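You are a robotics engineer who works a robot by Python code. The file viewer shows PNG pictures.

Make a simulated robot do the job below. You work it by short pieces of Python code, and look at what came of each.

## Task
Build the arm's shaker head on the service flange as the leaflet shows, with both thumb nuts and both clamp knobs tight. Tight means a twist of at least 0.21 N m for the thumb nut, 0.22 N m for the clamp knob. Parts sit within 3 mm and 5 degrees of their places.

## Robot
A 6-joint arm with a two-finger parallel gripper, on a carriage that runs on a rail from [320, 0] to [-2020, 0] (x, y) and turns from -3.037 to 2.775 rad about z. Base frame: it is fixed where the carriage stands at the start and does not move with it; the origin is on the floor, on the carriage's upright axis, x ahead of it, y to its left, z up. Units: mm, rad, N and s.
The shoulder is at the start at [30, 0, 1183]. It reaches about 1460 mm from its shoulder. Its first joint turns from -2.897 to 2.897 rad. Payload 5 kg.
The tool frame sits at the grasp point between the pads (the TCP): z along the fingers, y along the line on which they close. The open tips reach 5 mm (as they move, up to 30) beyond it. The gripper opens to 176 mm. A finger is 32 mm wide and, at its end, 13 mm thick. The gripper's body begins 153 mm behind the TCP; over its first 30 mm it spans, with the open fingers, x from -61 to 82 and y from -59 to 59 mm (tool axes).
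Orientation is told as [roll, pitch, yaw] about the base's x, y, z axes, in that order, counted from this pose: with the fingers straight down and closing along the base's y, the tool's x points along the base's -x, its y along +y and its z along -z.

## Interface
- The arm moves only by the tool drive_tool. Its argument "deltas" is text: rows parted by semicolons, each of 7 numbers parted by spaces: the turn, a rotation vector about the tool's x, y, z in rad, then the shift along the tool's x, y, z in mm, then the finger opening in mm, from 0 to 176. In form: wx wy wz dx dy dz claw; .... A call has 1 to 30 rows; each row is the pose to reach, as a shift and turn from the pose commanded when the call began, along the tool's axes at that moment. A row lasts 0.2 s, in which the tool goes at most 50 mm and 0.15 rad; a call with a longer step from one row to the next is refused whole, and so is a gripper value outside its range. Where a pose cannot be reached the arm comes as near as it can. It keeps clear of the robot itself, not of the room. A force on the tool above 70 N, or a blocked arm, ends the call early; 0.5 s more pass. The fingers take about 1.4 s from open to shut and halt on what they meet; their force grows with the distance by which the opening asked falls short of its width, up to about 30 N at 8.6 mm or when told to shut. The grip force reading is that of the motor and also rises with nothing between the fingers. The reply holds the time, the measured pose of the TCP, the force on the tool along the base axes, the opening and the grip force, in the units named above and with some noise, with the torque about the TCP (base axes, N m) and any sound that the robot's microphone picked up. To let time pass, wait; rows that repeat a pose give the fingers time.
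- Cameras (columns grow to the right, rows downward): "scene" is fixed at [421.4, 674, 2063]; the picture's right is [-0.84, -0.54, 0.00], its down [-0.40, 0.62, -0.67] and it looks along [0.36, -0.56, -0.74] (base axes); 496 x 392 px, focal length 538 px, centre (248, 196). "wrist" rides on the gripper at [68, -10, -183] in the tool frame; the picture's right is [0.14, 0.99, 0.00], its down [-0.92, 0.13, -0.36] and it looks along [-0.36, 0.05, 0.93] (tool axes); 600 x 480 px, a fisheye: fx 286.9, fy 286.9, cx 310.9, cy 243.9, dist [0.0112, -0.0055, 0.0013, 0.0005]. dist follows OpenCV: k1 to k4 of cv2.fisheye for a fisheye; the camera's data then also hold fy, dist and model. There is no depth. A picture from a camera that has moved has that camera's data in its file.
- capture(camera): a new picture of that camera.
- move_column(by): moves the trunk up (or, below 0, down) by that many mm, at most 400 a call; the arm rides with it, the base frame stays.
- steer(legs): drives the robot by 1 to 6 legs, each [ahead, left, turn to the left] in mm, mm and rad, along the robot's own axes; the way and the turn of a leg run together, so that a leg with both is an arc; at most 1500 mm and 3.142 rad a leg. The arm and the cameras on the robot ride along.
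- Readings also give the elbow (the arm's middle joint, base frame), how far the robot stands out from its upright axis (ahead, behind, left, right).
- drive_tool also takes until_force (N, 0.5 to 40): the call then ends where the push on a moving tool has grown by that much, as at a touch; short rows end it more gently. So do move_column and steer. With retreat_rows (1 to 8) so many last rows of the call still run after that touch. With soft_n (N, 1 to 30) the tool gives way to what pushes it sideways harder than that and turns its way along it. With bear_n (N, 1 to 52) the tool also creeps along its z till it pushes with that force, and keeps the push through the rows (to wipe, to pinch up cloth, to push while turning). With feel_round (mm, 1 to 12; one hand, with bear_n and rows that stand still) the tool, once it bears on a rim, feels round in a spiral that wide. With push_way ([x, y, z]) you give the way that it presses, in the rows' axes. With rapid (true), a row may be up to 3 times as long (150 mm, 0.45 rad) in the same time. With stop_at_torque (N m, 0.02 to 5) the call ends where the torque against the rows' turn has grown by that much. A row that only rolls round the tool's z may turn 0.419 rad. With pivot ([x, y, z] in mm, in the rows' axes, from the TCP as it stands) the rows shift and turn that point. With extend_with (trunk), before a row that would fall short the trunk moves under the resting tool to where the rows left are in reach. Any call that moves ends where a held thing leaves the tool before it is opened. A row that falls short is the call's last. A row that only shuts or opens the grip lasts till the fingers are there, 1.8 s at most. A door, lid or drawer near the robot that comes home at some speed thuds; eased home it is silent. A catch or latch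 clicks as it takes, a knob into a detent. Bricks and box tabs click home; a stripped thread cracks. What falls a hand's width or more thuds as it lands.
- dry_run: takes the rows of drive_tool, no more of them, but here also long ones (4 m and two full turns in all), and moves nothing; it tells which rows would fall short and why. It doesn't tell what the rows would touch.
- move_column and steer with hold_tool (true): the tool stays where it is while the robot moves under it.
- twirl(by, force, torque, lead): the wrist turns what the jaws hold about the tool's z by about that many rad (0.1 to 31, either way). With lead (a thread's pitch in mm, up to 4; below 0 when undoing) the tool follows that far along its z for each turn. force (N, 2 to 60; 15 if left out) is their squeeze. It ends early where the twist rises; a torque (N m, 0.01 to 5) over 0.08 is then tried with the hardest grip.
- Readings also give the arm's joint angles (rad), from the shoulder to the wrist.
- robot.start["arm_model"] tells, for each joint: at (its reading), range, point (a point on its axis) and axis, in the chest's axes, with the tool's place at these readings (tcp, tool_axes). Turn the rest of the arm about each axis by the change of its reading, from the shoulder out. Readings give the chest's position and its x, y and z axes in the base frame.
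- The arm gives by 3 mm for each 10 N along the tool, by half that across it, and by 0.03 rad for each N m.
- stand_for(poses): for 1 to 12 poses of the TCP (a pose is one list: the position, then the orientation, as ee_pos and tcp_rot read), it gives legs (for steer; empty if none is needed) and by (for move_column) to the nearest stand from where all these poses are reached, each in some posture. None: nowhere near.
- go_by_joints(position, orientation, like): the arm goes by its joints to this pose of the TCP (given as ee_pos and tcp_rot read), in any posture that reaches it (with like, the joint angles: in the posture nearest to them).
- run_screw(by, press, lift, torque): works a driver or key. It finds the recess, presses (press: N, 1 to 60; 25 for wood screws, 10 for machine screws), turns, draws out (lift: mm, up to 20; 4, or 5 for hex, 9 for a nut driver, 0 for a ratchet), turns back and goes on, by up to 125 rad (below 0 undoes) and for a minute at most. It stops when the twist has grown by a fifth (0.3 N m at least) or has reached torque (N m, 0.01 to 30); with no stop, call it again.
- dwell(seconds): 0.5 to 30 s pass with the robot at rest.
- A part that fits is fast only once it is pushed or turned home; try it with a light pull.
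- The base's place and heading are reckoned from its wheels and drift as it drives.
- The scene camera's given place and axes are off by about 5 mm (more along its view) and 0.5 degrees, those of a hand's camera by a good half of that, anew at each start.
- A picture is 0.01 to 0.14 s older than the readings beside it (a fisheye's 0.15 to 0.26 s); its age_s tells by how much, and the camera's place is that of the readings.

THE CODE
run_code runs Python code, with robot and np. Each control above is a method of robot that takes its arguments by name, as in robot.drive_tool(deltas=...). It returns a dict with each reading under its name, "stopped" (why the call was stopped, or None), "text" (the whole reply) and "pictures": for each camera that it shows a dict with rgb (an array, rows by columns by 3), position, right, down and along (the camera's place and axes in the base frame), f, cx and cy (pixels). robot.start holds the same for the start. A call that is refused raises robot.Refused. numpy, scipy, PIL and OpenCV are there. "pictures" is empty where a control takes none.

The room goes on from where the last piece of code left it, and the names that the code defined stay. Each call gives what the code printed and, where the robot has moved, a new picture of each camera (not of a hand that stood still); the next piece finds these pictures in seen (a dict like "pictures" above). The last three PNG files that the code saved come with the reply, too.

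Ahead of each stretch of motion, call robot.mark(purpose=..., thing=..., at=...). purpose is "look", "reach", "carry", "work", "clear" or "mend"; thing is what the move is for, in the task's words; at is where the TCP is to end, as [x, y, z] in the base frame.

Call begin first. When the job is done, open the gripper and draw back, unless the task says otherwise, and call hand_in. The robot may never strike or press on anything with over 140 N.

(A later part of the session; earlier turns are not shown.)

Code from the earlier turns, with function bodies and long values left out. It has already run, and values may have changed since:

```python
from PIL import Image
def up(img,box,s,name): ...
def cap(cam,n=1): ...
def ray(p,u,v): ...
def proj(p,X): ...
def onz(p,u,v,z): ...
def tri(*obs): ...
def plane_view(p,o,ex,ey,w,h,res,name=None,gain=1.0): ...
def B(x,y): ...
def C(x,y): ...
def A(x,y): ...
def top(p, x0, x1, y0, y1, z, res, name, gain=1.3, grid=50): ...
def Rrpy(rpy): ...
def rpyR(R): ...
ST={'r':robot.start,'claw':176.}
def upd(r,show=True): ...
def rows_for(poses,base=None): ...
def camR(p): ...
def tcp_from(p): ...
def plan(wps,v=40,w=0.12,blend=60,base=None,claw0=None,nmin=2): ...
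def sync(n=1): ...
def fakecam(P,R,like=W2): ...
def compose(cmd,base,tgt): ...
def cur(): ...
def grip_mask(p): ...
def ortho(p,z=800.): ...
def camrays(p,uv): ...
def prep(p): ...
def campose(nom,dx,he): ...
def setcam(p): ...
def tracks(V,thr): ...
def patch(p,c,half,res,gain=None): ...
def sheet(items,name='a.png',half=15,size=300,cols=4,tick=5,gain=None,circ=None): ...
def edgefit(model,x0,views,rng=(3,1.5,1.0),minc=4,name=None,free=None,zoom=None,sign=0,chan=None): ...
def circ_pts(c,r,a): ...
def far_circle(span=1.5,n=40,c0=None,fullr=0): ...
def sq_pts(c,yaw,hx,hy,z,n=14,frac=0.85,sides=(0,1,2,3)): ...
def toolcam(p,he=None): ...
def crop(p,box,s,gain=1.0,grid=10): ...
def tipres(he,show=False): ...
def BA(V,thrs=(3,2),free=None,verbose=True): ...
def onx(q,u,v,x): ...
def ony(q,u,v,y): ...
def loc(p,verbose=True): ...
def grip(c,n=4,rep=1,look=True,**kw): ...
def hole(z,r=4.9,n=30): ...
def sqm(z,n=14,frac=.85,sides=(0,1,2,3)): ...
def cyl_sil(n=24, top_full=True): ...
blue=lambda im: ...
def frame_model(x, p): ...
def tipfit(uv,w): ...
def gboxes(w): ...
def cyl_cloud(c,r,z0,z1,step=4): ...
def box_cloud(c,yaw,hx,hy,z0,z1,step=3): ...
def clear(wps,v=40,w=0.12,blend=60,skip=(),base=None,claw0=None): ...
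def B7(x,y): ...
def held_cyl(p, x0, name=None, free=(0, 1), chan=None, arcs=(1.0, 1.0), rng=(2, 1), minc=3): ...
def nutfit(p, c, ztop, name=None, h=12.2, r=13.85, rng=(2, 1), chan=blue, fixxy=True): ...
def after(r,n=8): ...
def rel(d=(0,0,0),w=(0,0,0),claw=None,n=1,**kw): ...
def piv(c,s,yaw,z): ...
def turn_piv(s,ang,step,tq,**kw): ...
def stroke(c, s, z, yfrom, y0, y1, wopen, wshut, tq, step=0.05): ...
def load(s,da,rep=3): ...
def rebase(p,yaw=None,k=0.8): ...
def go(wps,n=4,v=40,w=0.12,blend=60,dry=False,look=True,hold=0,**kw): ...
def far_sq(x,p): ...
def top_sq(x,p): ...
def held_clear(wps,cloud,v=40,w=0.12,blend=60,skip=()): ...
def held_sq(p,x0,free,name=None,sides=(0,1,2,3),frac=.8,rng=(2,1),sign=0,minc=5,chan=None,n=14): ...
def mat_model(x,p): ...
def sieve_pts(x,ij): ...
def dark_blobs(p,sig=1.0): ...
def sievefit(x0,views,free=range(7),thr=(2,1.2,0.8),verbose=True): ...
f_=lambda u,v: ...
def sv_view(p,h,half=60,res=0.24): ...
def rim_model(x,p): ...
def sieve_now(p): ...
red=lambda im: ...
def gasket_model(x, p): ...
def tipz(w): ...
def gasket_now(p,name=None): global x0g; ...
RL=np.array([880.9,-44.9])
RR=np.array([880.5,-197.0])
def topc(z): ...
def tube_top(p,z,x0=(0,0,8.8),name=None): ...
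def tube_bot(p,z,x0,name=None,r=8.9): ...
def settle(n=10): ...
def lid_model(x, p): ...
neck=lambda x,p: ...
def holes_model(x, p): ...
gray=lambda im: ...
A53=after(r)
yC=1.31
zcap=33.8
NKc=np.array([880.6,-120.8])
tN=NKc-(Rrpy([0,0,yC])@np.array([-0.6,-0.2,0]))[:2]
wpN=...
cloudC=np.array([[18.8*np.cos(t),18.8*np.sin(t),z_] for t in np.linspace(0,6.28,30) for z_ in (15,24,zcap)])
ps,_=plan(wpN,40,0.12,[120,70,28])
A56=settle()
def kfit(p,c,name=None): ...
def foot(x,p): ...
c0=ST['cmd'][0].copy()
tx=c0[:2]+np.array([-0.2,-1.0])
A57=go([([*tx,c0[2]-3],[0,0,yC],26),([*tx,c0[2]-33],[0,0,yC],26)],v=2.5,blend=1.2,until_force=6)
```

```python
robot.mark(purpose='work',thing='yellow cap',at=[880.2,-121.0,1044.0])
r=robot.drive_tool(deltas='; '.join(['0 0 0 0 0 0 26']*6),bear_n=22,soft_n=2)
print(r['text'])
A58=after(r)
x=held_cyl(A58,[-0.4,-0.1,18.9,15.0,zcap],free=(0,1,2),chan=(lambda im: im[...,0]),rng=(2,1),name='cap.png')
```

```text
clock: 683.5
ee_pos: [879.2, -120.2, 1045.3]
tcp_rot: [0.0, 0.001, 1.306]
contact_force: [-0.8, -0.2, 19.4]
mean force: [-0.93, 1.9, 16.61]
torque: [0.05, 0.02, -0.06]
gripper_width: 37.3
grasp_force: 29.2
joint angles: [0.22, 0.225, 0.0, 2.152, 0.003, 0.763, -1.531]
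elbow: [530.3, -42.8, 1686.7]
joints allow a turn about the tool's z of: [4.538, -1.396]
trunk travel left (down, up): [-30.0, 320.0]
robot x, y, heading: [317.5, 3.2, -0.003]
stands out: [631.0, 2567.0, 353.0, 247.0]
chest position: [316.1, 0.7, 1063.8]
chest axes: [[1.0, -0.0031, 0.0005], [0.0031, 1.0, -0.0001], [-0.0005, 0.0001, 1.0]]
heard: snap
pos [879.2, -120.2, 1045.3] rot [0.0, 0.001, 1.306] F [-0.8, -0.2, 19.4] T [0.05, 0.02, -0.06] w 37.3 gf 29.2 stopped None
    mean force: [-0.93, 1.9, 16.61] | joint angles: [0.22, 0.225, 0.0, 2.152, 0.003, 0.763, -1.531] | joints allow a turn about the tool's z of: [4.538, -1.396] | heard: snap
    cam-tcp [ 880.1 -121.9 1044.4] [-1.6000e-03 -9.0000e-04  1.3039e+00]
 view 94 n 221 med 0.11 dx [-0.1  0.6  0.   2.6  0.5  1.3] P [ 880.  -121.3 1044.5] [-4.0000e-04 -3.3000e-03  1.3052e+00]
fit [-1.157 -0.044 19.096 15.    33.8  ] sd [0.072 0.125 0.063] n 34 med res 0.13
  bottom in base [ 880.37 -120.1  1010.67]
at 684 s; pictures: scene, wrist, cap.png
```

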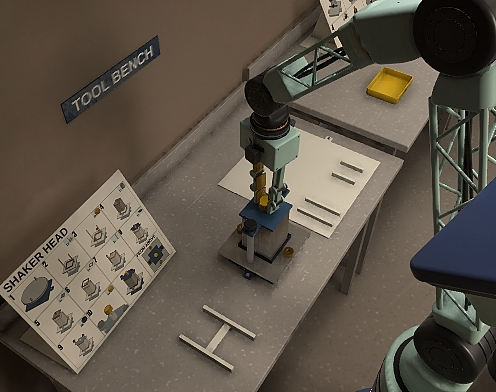

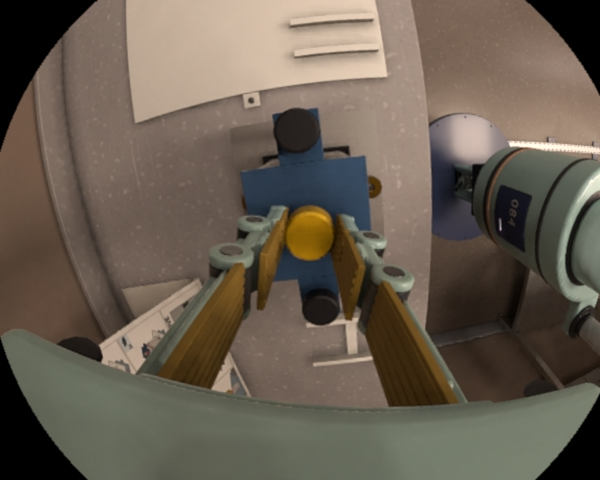

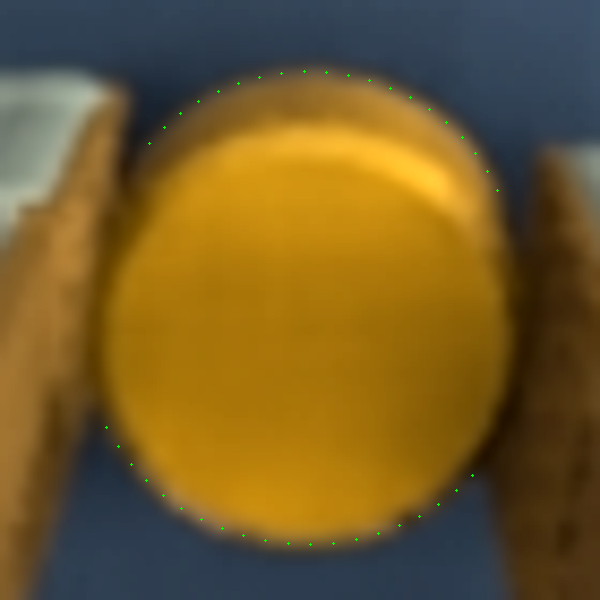

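```python
rows='; '.join('0 0 0 0 0 %.2f 26'%(-d) for d in (2.5,5.0,6.6,7.4,7.4,7.4,7.4))
r=robot.drive_tool(deltas=rows)
print(r['text'])
A59=after(r)
x=held_cyl(A59,[-0.8,-0.1,18.9,15.0,zcap],free=(0,1,2),chan=(lambda im: im[...,0]),rng=(2,1))
```

```text
clock: 685.0
ee_pos: [879.3, -120.2, 1045.3]
tcp_rot: [0.0, 0.001, 1.306]
contact_force: [0.5, -0.6, 0.0]
mean force: [0.23, 0.17, -0.33]
torque: [0.0, 0.02, -0.09]
gripper_width: 37.3
grasp_force: 29.9
joint angles: [0.22, 0.225, 0.0, 2.152, 0.003, 0.764, -1.529]
elbow: [528.0, -39.8, 1686.2]
joints allow a turn about the tool's z of: [4.538, -1.396]
trunk travel left (down, up): [-30.0, 320.0]
robot x, y, heading: [317.4, 3.2, -0.003]
stands out: [632.0, 2567.0, 353.0, 247.0]
chest position: [316.6, 0.7, 1063.8]
chest axes: [[1.0, -0.003, 0.0], [0.003, 1.0, 0.0], [0.0, 0.0, 1.0]]
pos [879.3, -120.2, 1045.3] rot [0.0, 0.001, 1.306] F [0.5, -0.6, 0.0] T [0.0, 0.02, -0.09] w 37.3 gf 29.9 stopped None
    mean force: [0.23, 0.17, -0.33] | joint angles: [0.22, 0.225, 0.0, 2.152, 0.003, 0.764, -1.529] | joints allow a turn about the tool's z of: [4.538, -1.396]
    cam-tcp [ 880.1 -121.9 1044.4] [-3.0000e-04 -7.0000e-04  1.3029e+00]
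 view 95 n 224 med 0.11 dx [-0.2  0.6 -0.   2.1  0.   1.5] P [ 880.  -121.2 1044.4] [ 2.0000e-04 -2.7000e-03  1.3044e+00]
fit [-1.1140e+00 -1.9000e-02  1.9094e+01  1.5000e+01  3.3800e+01] sd [0.066 0.112 0.057] n 34 med res 0.10
  bottom in base [ 880.3  -120.09 1010.64]
at 685 s; pictures: scene, wrist
```

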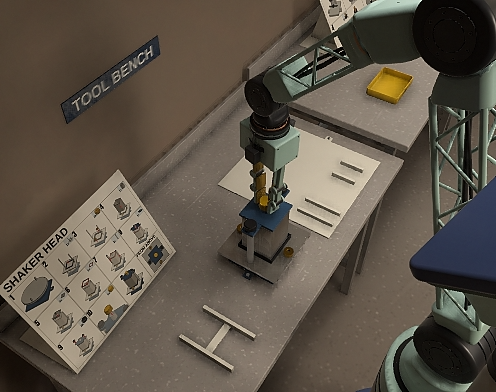

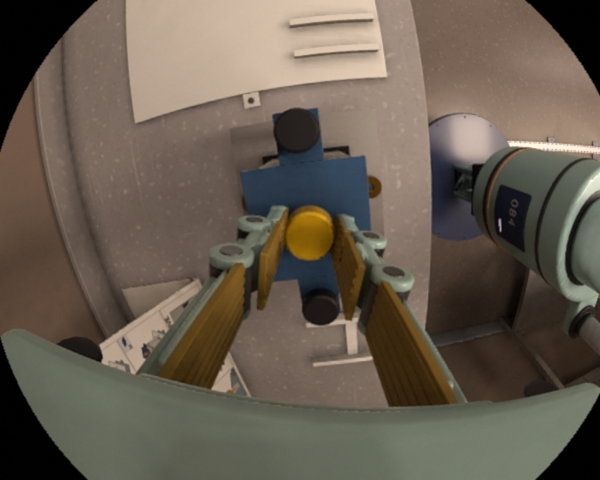

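```python
rows='; '.join('0 0 0 0 0 %.2f 26'%(-d) for d in (0.8,1.4,1.4,1.4,1.4))
r=robot.drive_tool(deltas=rows)
print(r['text'])
A60=after(r)
x=held_cyl(A60,[-0.8,-0.1,18.9,15.0,zcap],free=(0,1,2),chan=(lambda im: im[...,0]),rng=(2,1))
```

```text
clock: 686.1
ee_pos: [879.3, -120.2, 1045.3]
tcp_rot: [0.001, 0.001, 1.306]
contact_force: [-0.9, 1.0, -7.2]
mean force: [-0.11, 0.34, -6.43]
torque: [0.04, 0.01, -0.15]
gripper_width: 37.3
grasp_force: 29.8
joint angles: [0.22, 0.225, 0.0, 2.15, 0.003, 0.764, -1.529]
elbow: [528.9, -43.7, 1686.0]
joints allow a turn about the tool's z of: [4.538, -1.396]
trunk travel left (down, up): [-30.0, 320.0]
robot x, y, heading: [317.4, 3.2, -0.003]
stands out: [632.0, 2567.0, 353.0, 247.0]
chest position: [316.7, 0.6, 1063.7]
chest axes: [[1.0, -0.003, -0.0002], [0.003, 1.0, 0.0], [0.0002, 0.0, 1.0]]
pos [879.3, -120.2, 1045.3] rot [0.001, 0.001, 1.306] F [-0.9, 1.0, -7.2] T [0.04, 0.01, -0.15] w 37.3 gf 29.8 stopped None
    mean force: [-0.11, 0.34, -6.43] | joint angles: [0.22, 0.225, 0.0, 2.15, 0.003, 0.764, -1.529] | joints allow a turn about the tool's z of: [4.538, -1.396]
    cam-tcp [ 879.6 -121.2 1044.5] [ 1.800e-03 -5.000e-04  1.304e+00]
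 view 96 n 220 med 0.10 dx [ 0.4 -0.1  0.   1.8 -1.1  0.2] P [ 880.  -121.3 1044.5] [ 1.2000e-03 -2.6000e-03  1.3042e+00]
fit [-1.1200e+00 -2.7000e-02  1.9083e+01  1.5000e+01  3.3800e+01] sd [0.068 0.117 0.059] n 34 med res 0.10
  bottom in base [ 880.32 -120.09 1010.71]
at 686 s; pictures: scene, wrist
```

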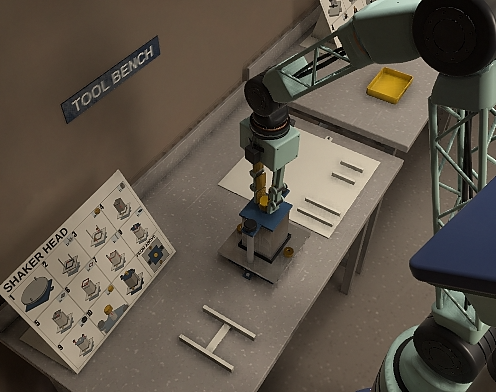

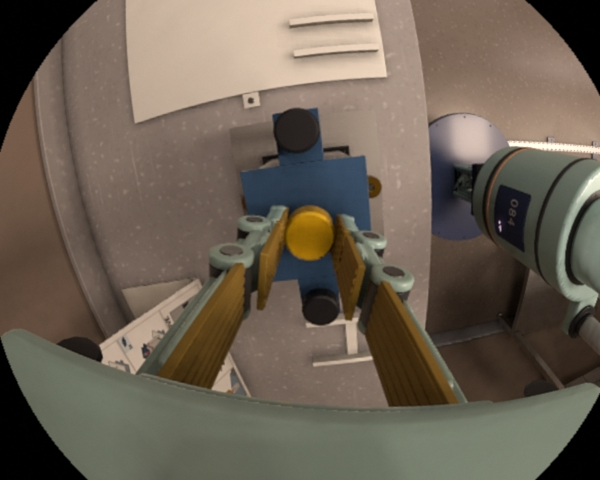

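```python
robot.mark(purpose='clear',thing='yellow cap',at=[800.0,-125.0,1190.0])
r=robot.drive_tool(deltas='0 0 0 0 0 1.3 26; 0 0 0 0 0 1.3 60; 0 0 0 0 0 1.3 60'); upd(r); ST['claw']=60
print(r['gripper_width'])
assert r['gripper_width']>48
p=sync(4); loc(p); rebase(p)
c0=ST['cmd'][0].copy()
wpE=[([c0[0],c0[1],1140],[0,0,yC],62),([800,-125,1190],[0,0,yC],70)]
clear(wpE,blend=45,skip=('cap',))
A61=go(wpE,blend=45,n=10)
crop(A61,(180,110,400,330),5,1.6).save('fin.png')
s=cap('scene',10)
im=s['rgbf'] if 'rgbf' in s else s['rgb'].astype(float)
Image.fromarray(np.clip(im*1.7,0,255).astype(np.uint8)).crop((200,160,330,300)).resize((1040,1120),Image.BICUBIC).save('fin_s.png')
```

```text
pos [879.6, -120.3, 1045.7] rot [-0.005, 0.001, 1.307] F [-0.2, -0.1, -0.2] T [0.03, -0.04, 0.0] w 59.4 gf 0.0 stopped None
    mean force: [-0.12, 0.0, 0.22] | joint angles: [0.218, 0.225, 0.0, 2.152, -0.002, 0.761, -1.527] | joints allow a turn about the tool's z of: [4.538, -1.396]
59.4
    cam-tcp [ 880.8 -121.6 1044.6] [-1.1000e-03  1.6000e-03  1.3078e+00]
 view 97 n 217 med 0.10 dx [-0.3  0.2  0.2 -0.4 -1.6 -0.1] P [ 880.5 -121.4 1044.7] [-0.0027  0.0016  1.3077]
8 rows {'rodR': (np.float64(54.2), 'row', 0, 'box', 3), 'rodL': (np.float64(55.6), 'row', 0, 'box', 0), 'can': (np.float64(26.5), 'row', 0, 'box', 0), 'spL': (np.float64(56.5), 'row', 0, 'box', 0), 'spR': (np.float64(55.7), 'row', 0, 'box', 3), 'lid': (np.float64(19.3), 'row', 0, 'box', 0), 'neck': (np.float64(14.7), 'row', 0, 'box', 3), 'knobR': (np.float64(41.6), 'row', 0, 'box', 3), 'knobL': (np.float64(41.3), 'row', 0, 'box', 0)}
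pos [798.7, -123.9, 1190.1] rot [-0.007, -0.001, 1.307] F [-0.4, -0.2, 1.1] T [0.04, -0.04, -0.01] w 68.7 gf 0.0 stopped None
    joint angles: [0.264, -0.016, 0.0, 2.094, 0.0, 1.056, -1.574] | joints allow a turn about the tool's z of: [4.538, -1.396]
    cam-tcp [ 799.5 -124.3 1190.3] [-5.4000e-03  1.0000e-04  1.3072e+00]
 view 98 n 193 med 0.12 dx [ 1.2  1.  -0.8  1.  -4.5  2. ] P [ 800.7 -123.4 1189.5] [-0.0095 -0.002   1.3092]
at 689 s; pictures: scene, wrist, fin.png, fin_s.png
```

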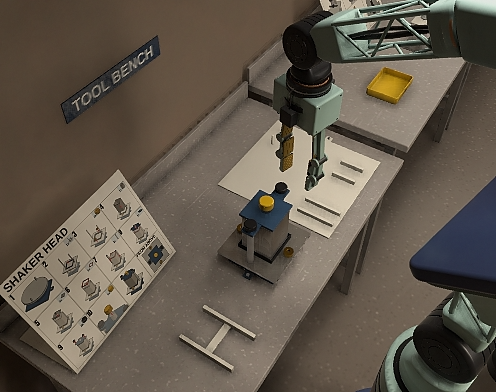

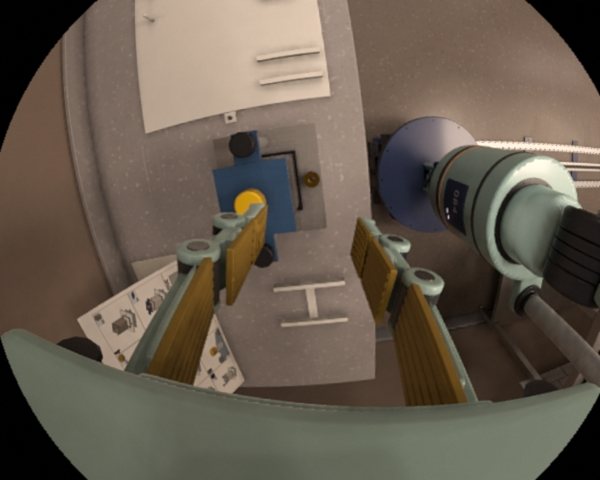

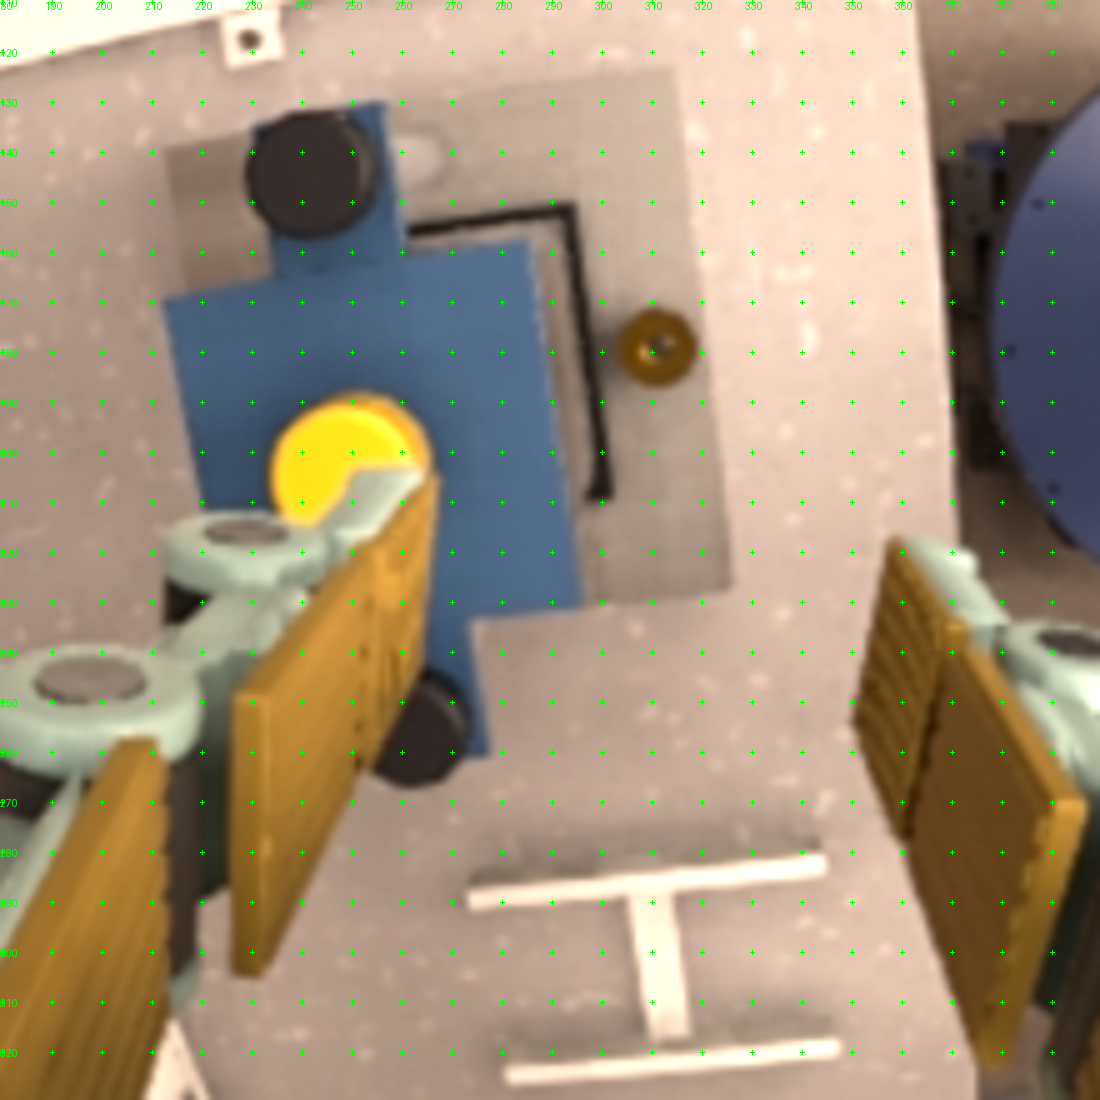

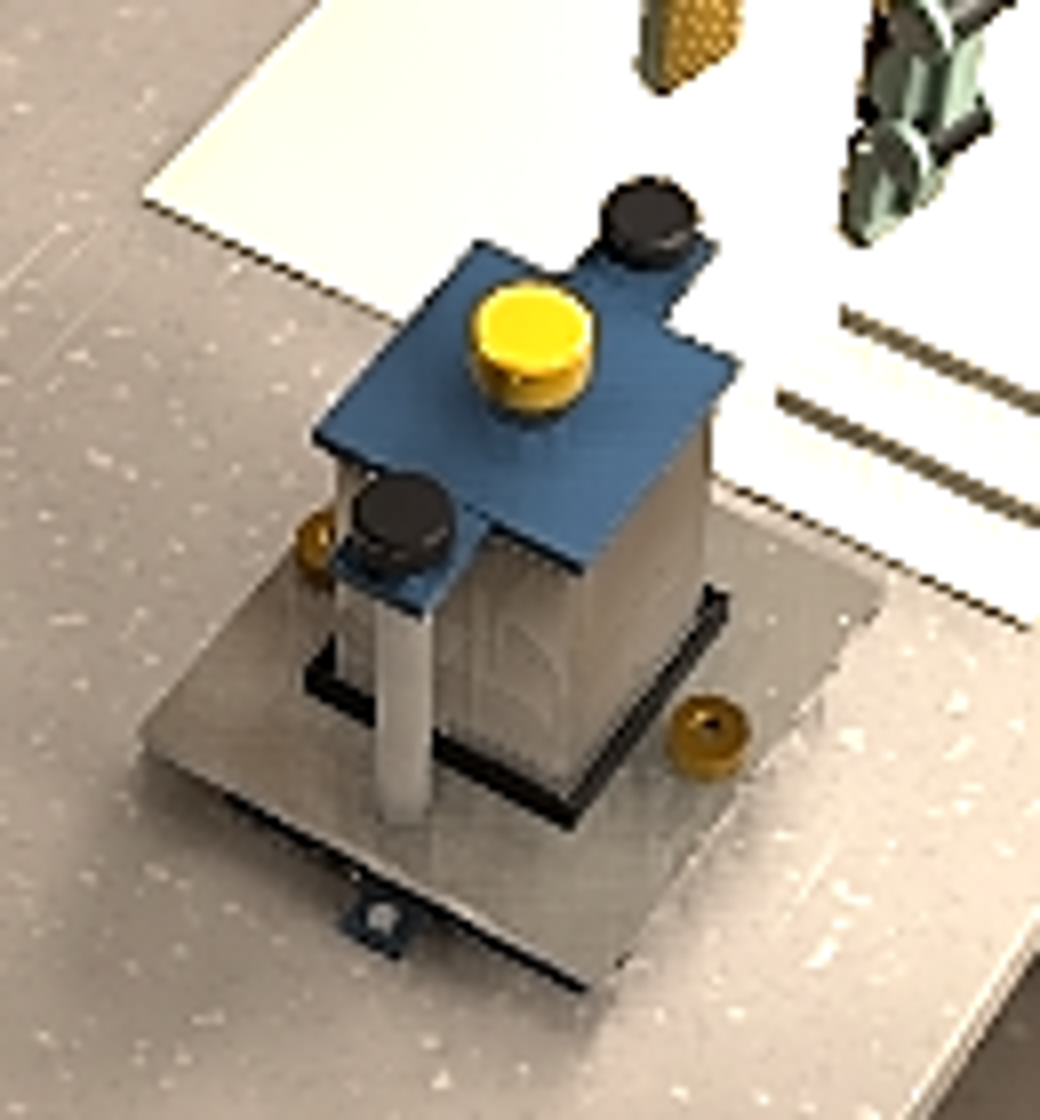

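```python
a=robot.start['pictures']['scene']['rgb']; b=s['rgb']
im=np.hstack([a,b]).astype(float)*1.5
Image.fromarray(np.clip(im,0,255).astype(np.uint8)).resize((496*4,392*2),Image.BICUBIC).save('cmp.png')
```

```text
at 689 s; pictures: cmp.png
```

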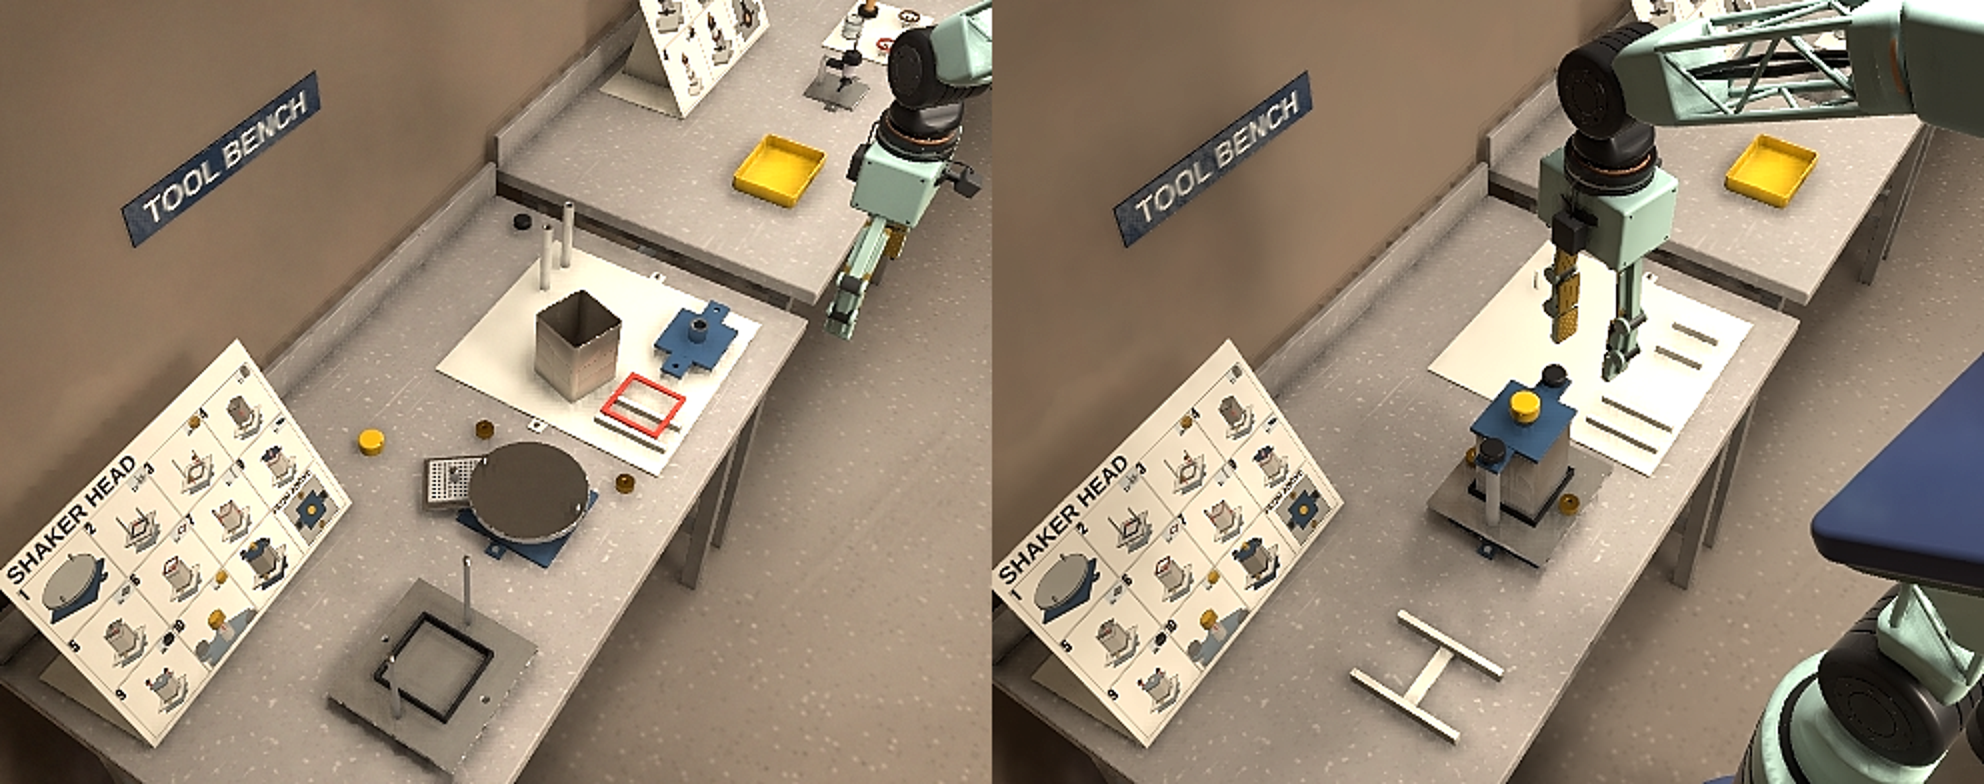

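Request:
hand_in()

```text
Handed in.
```

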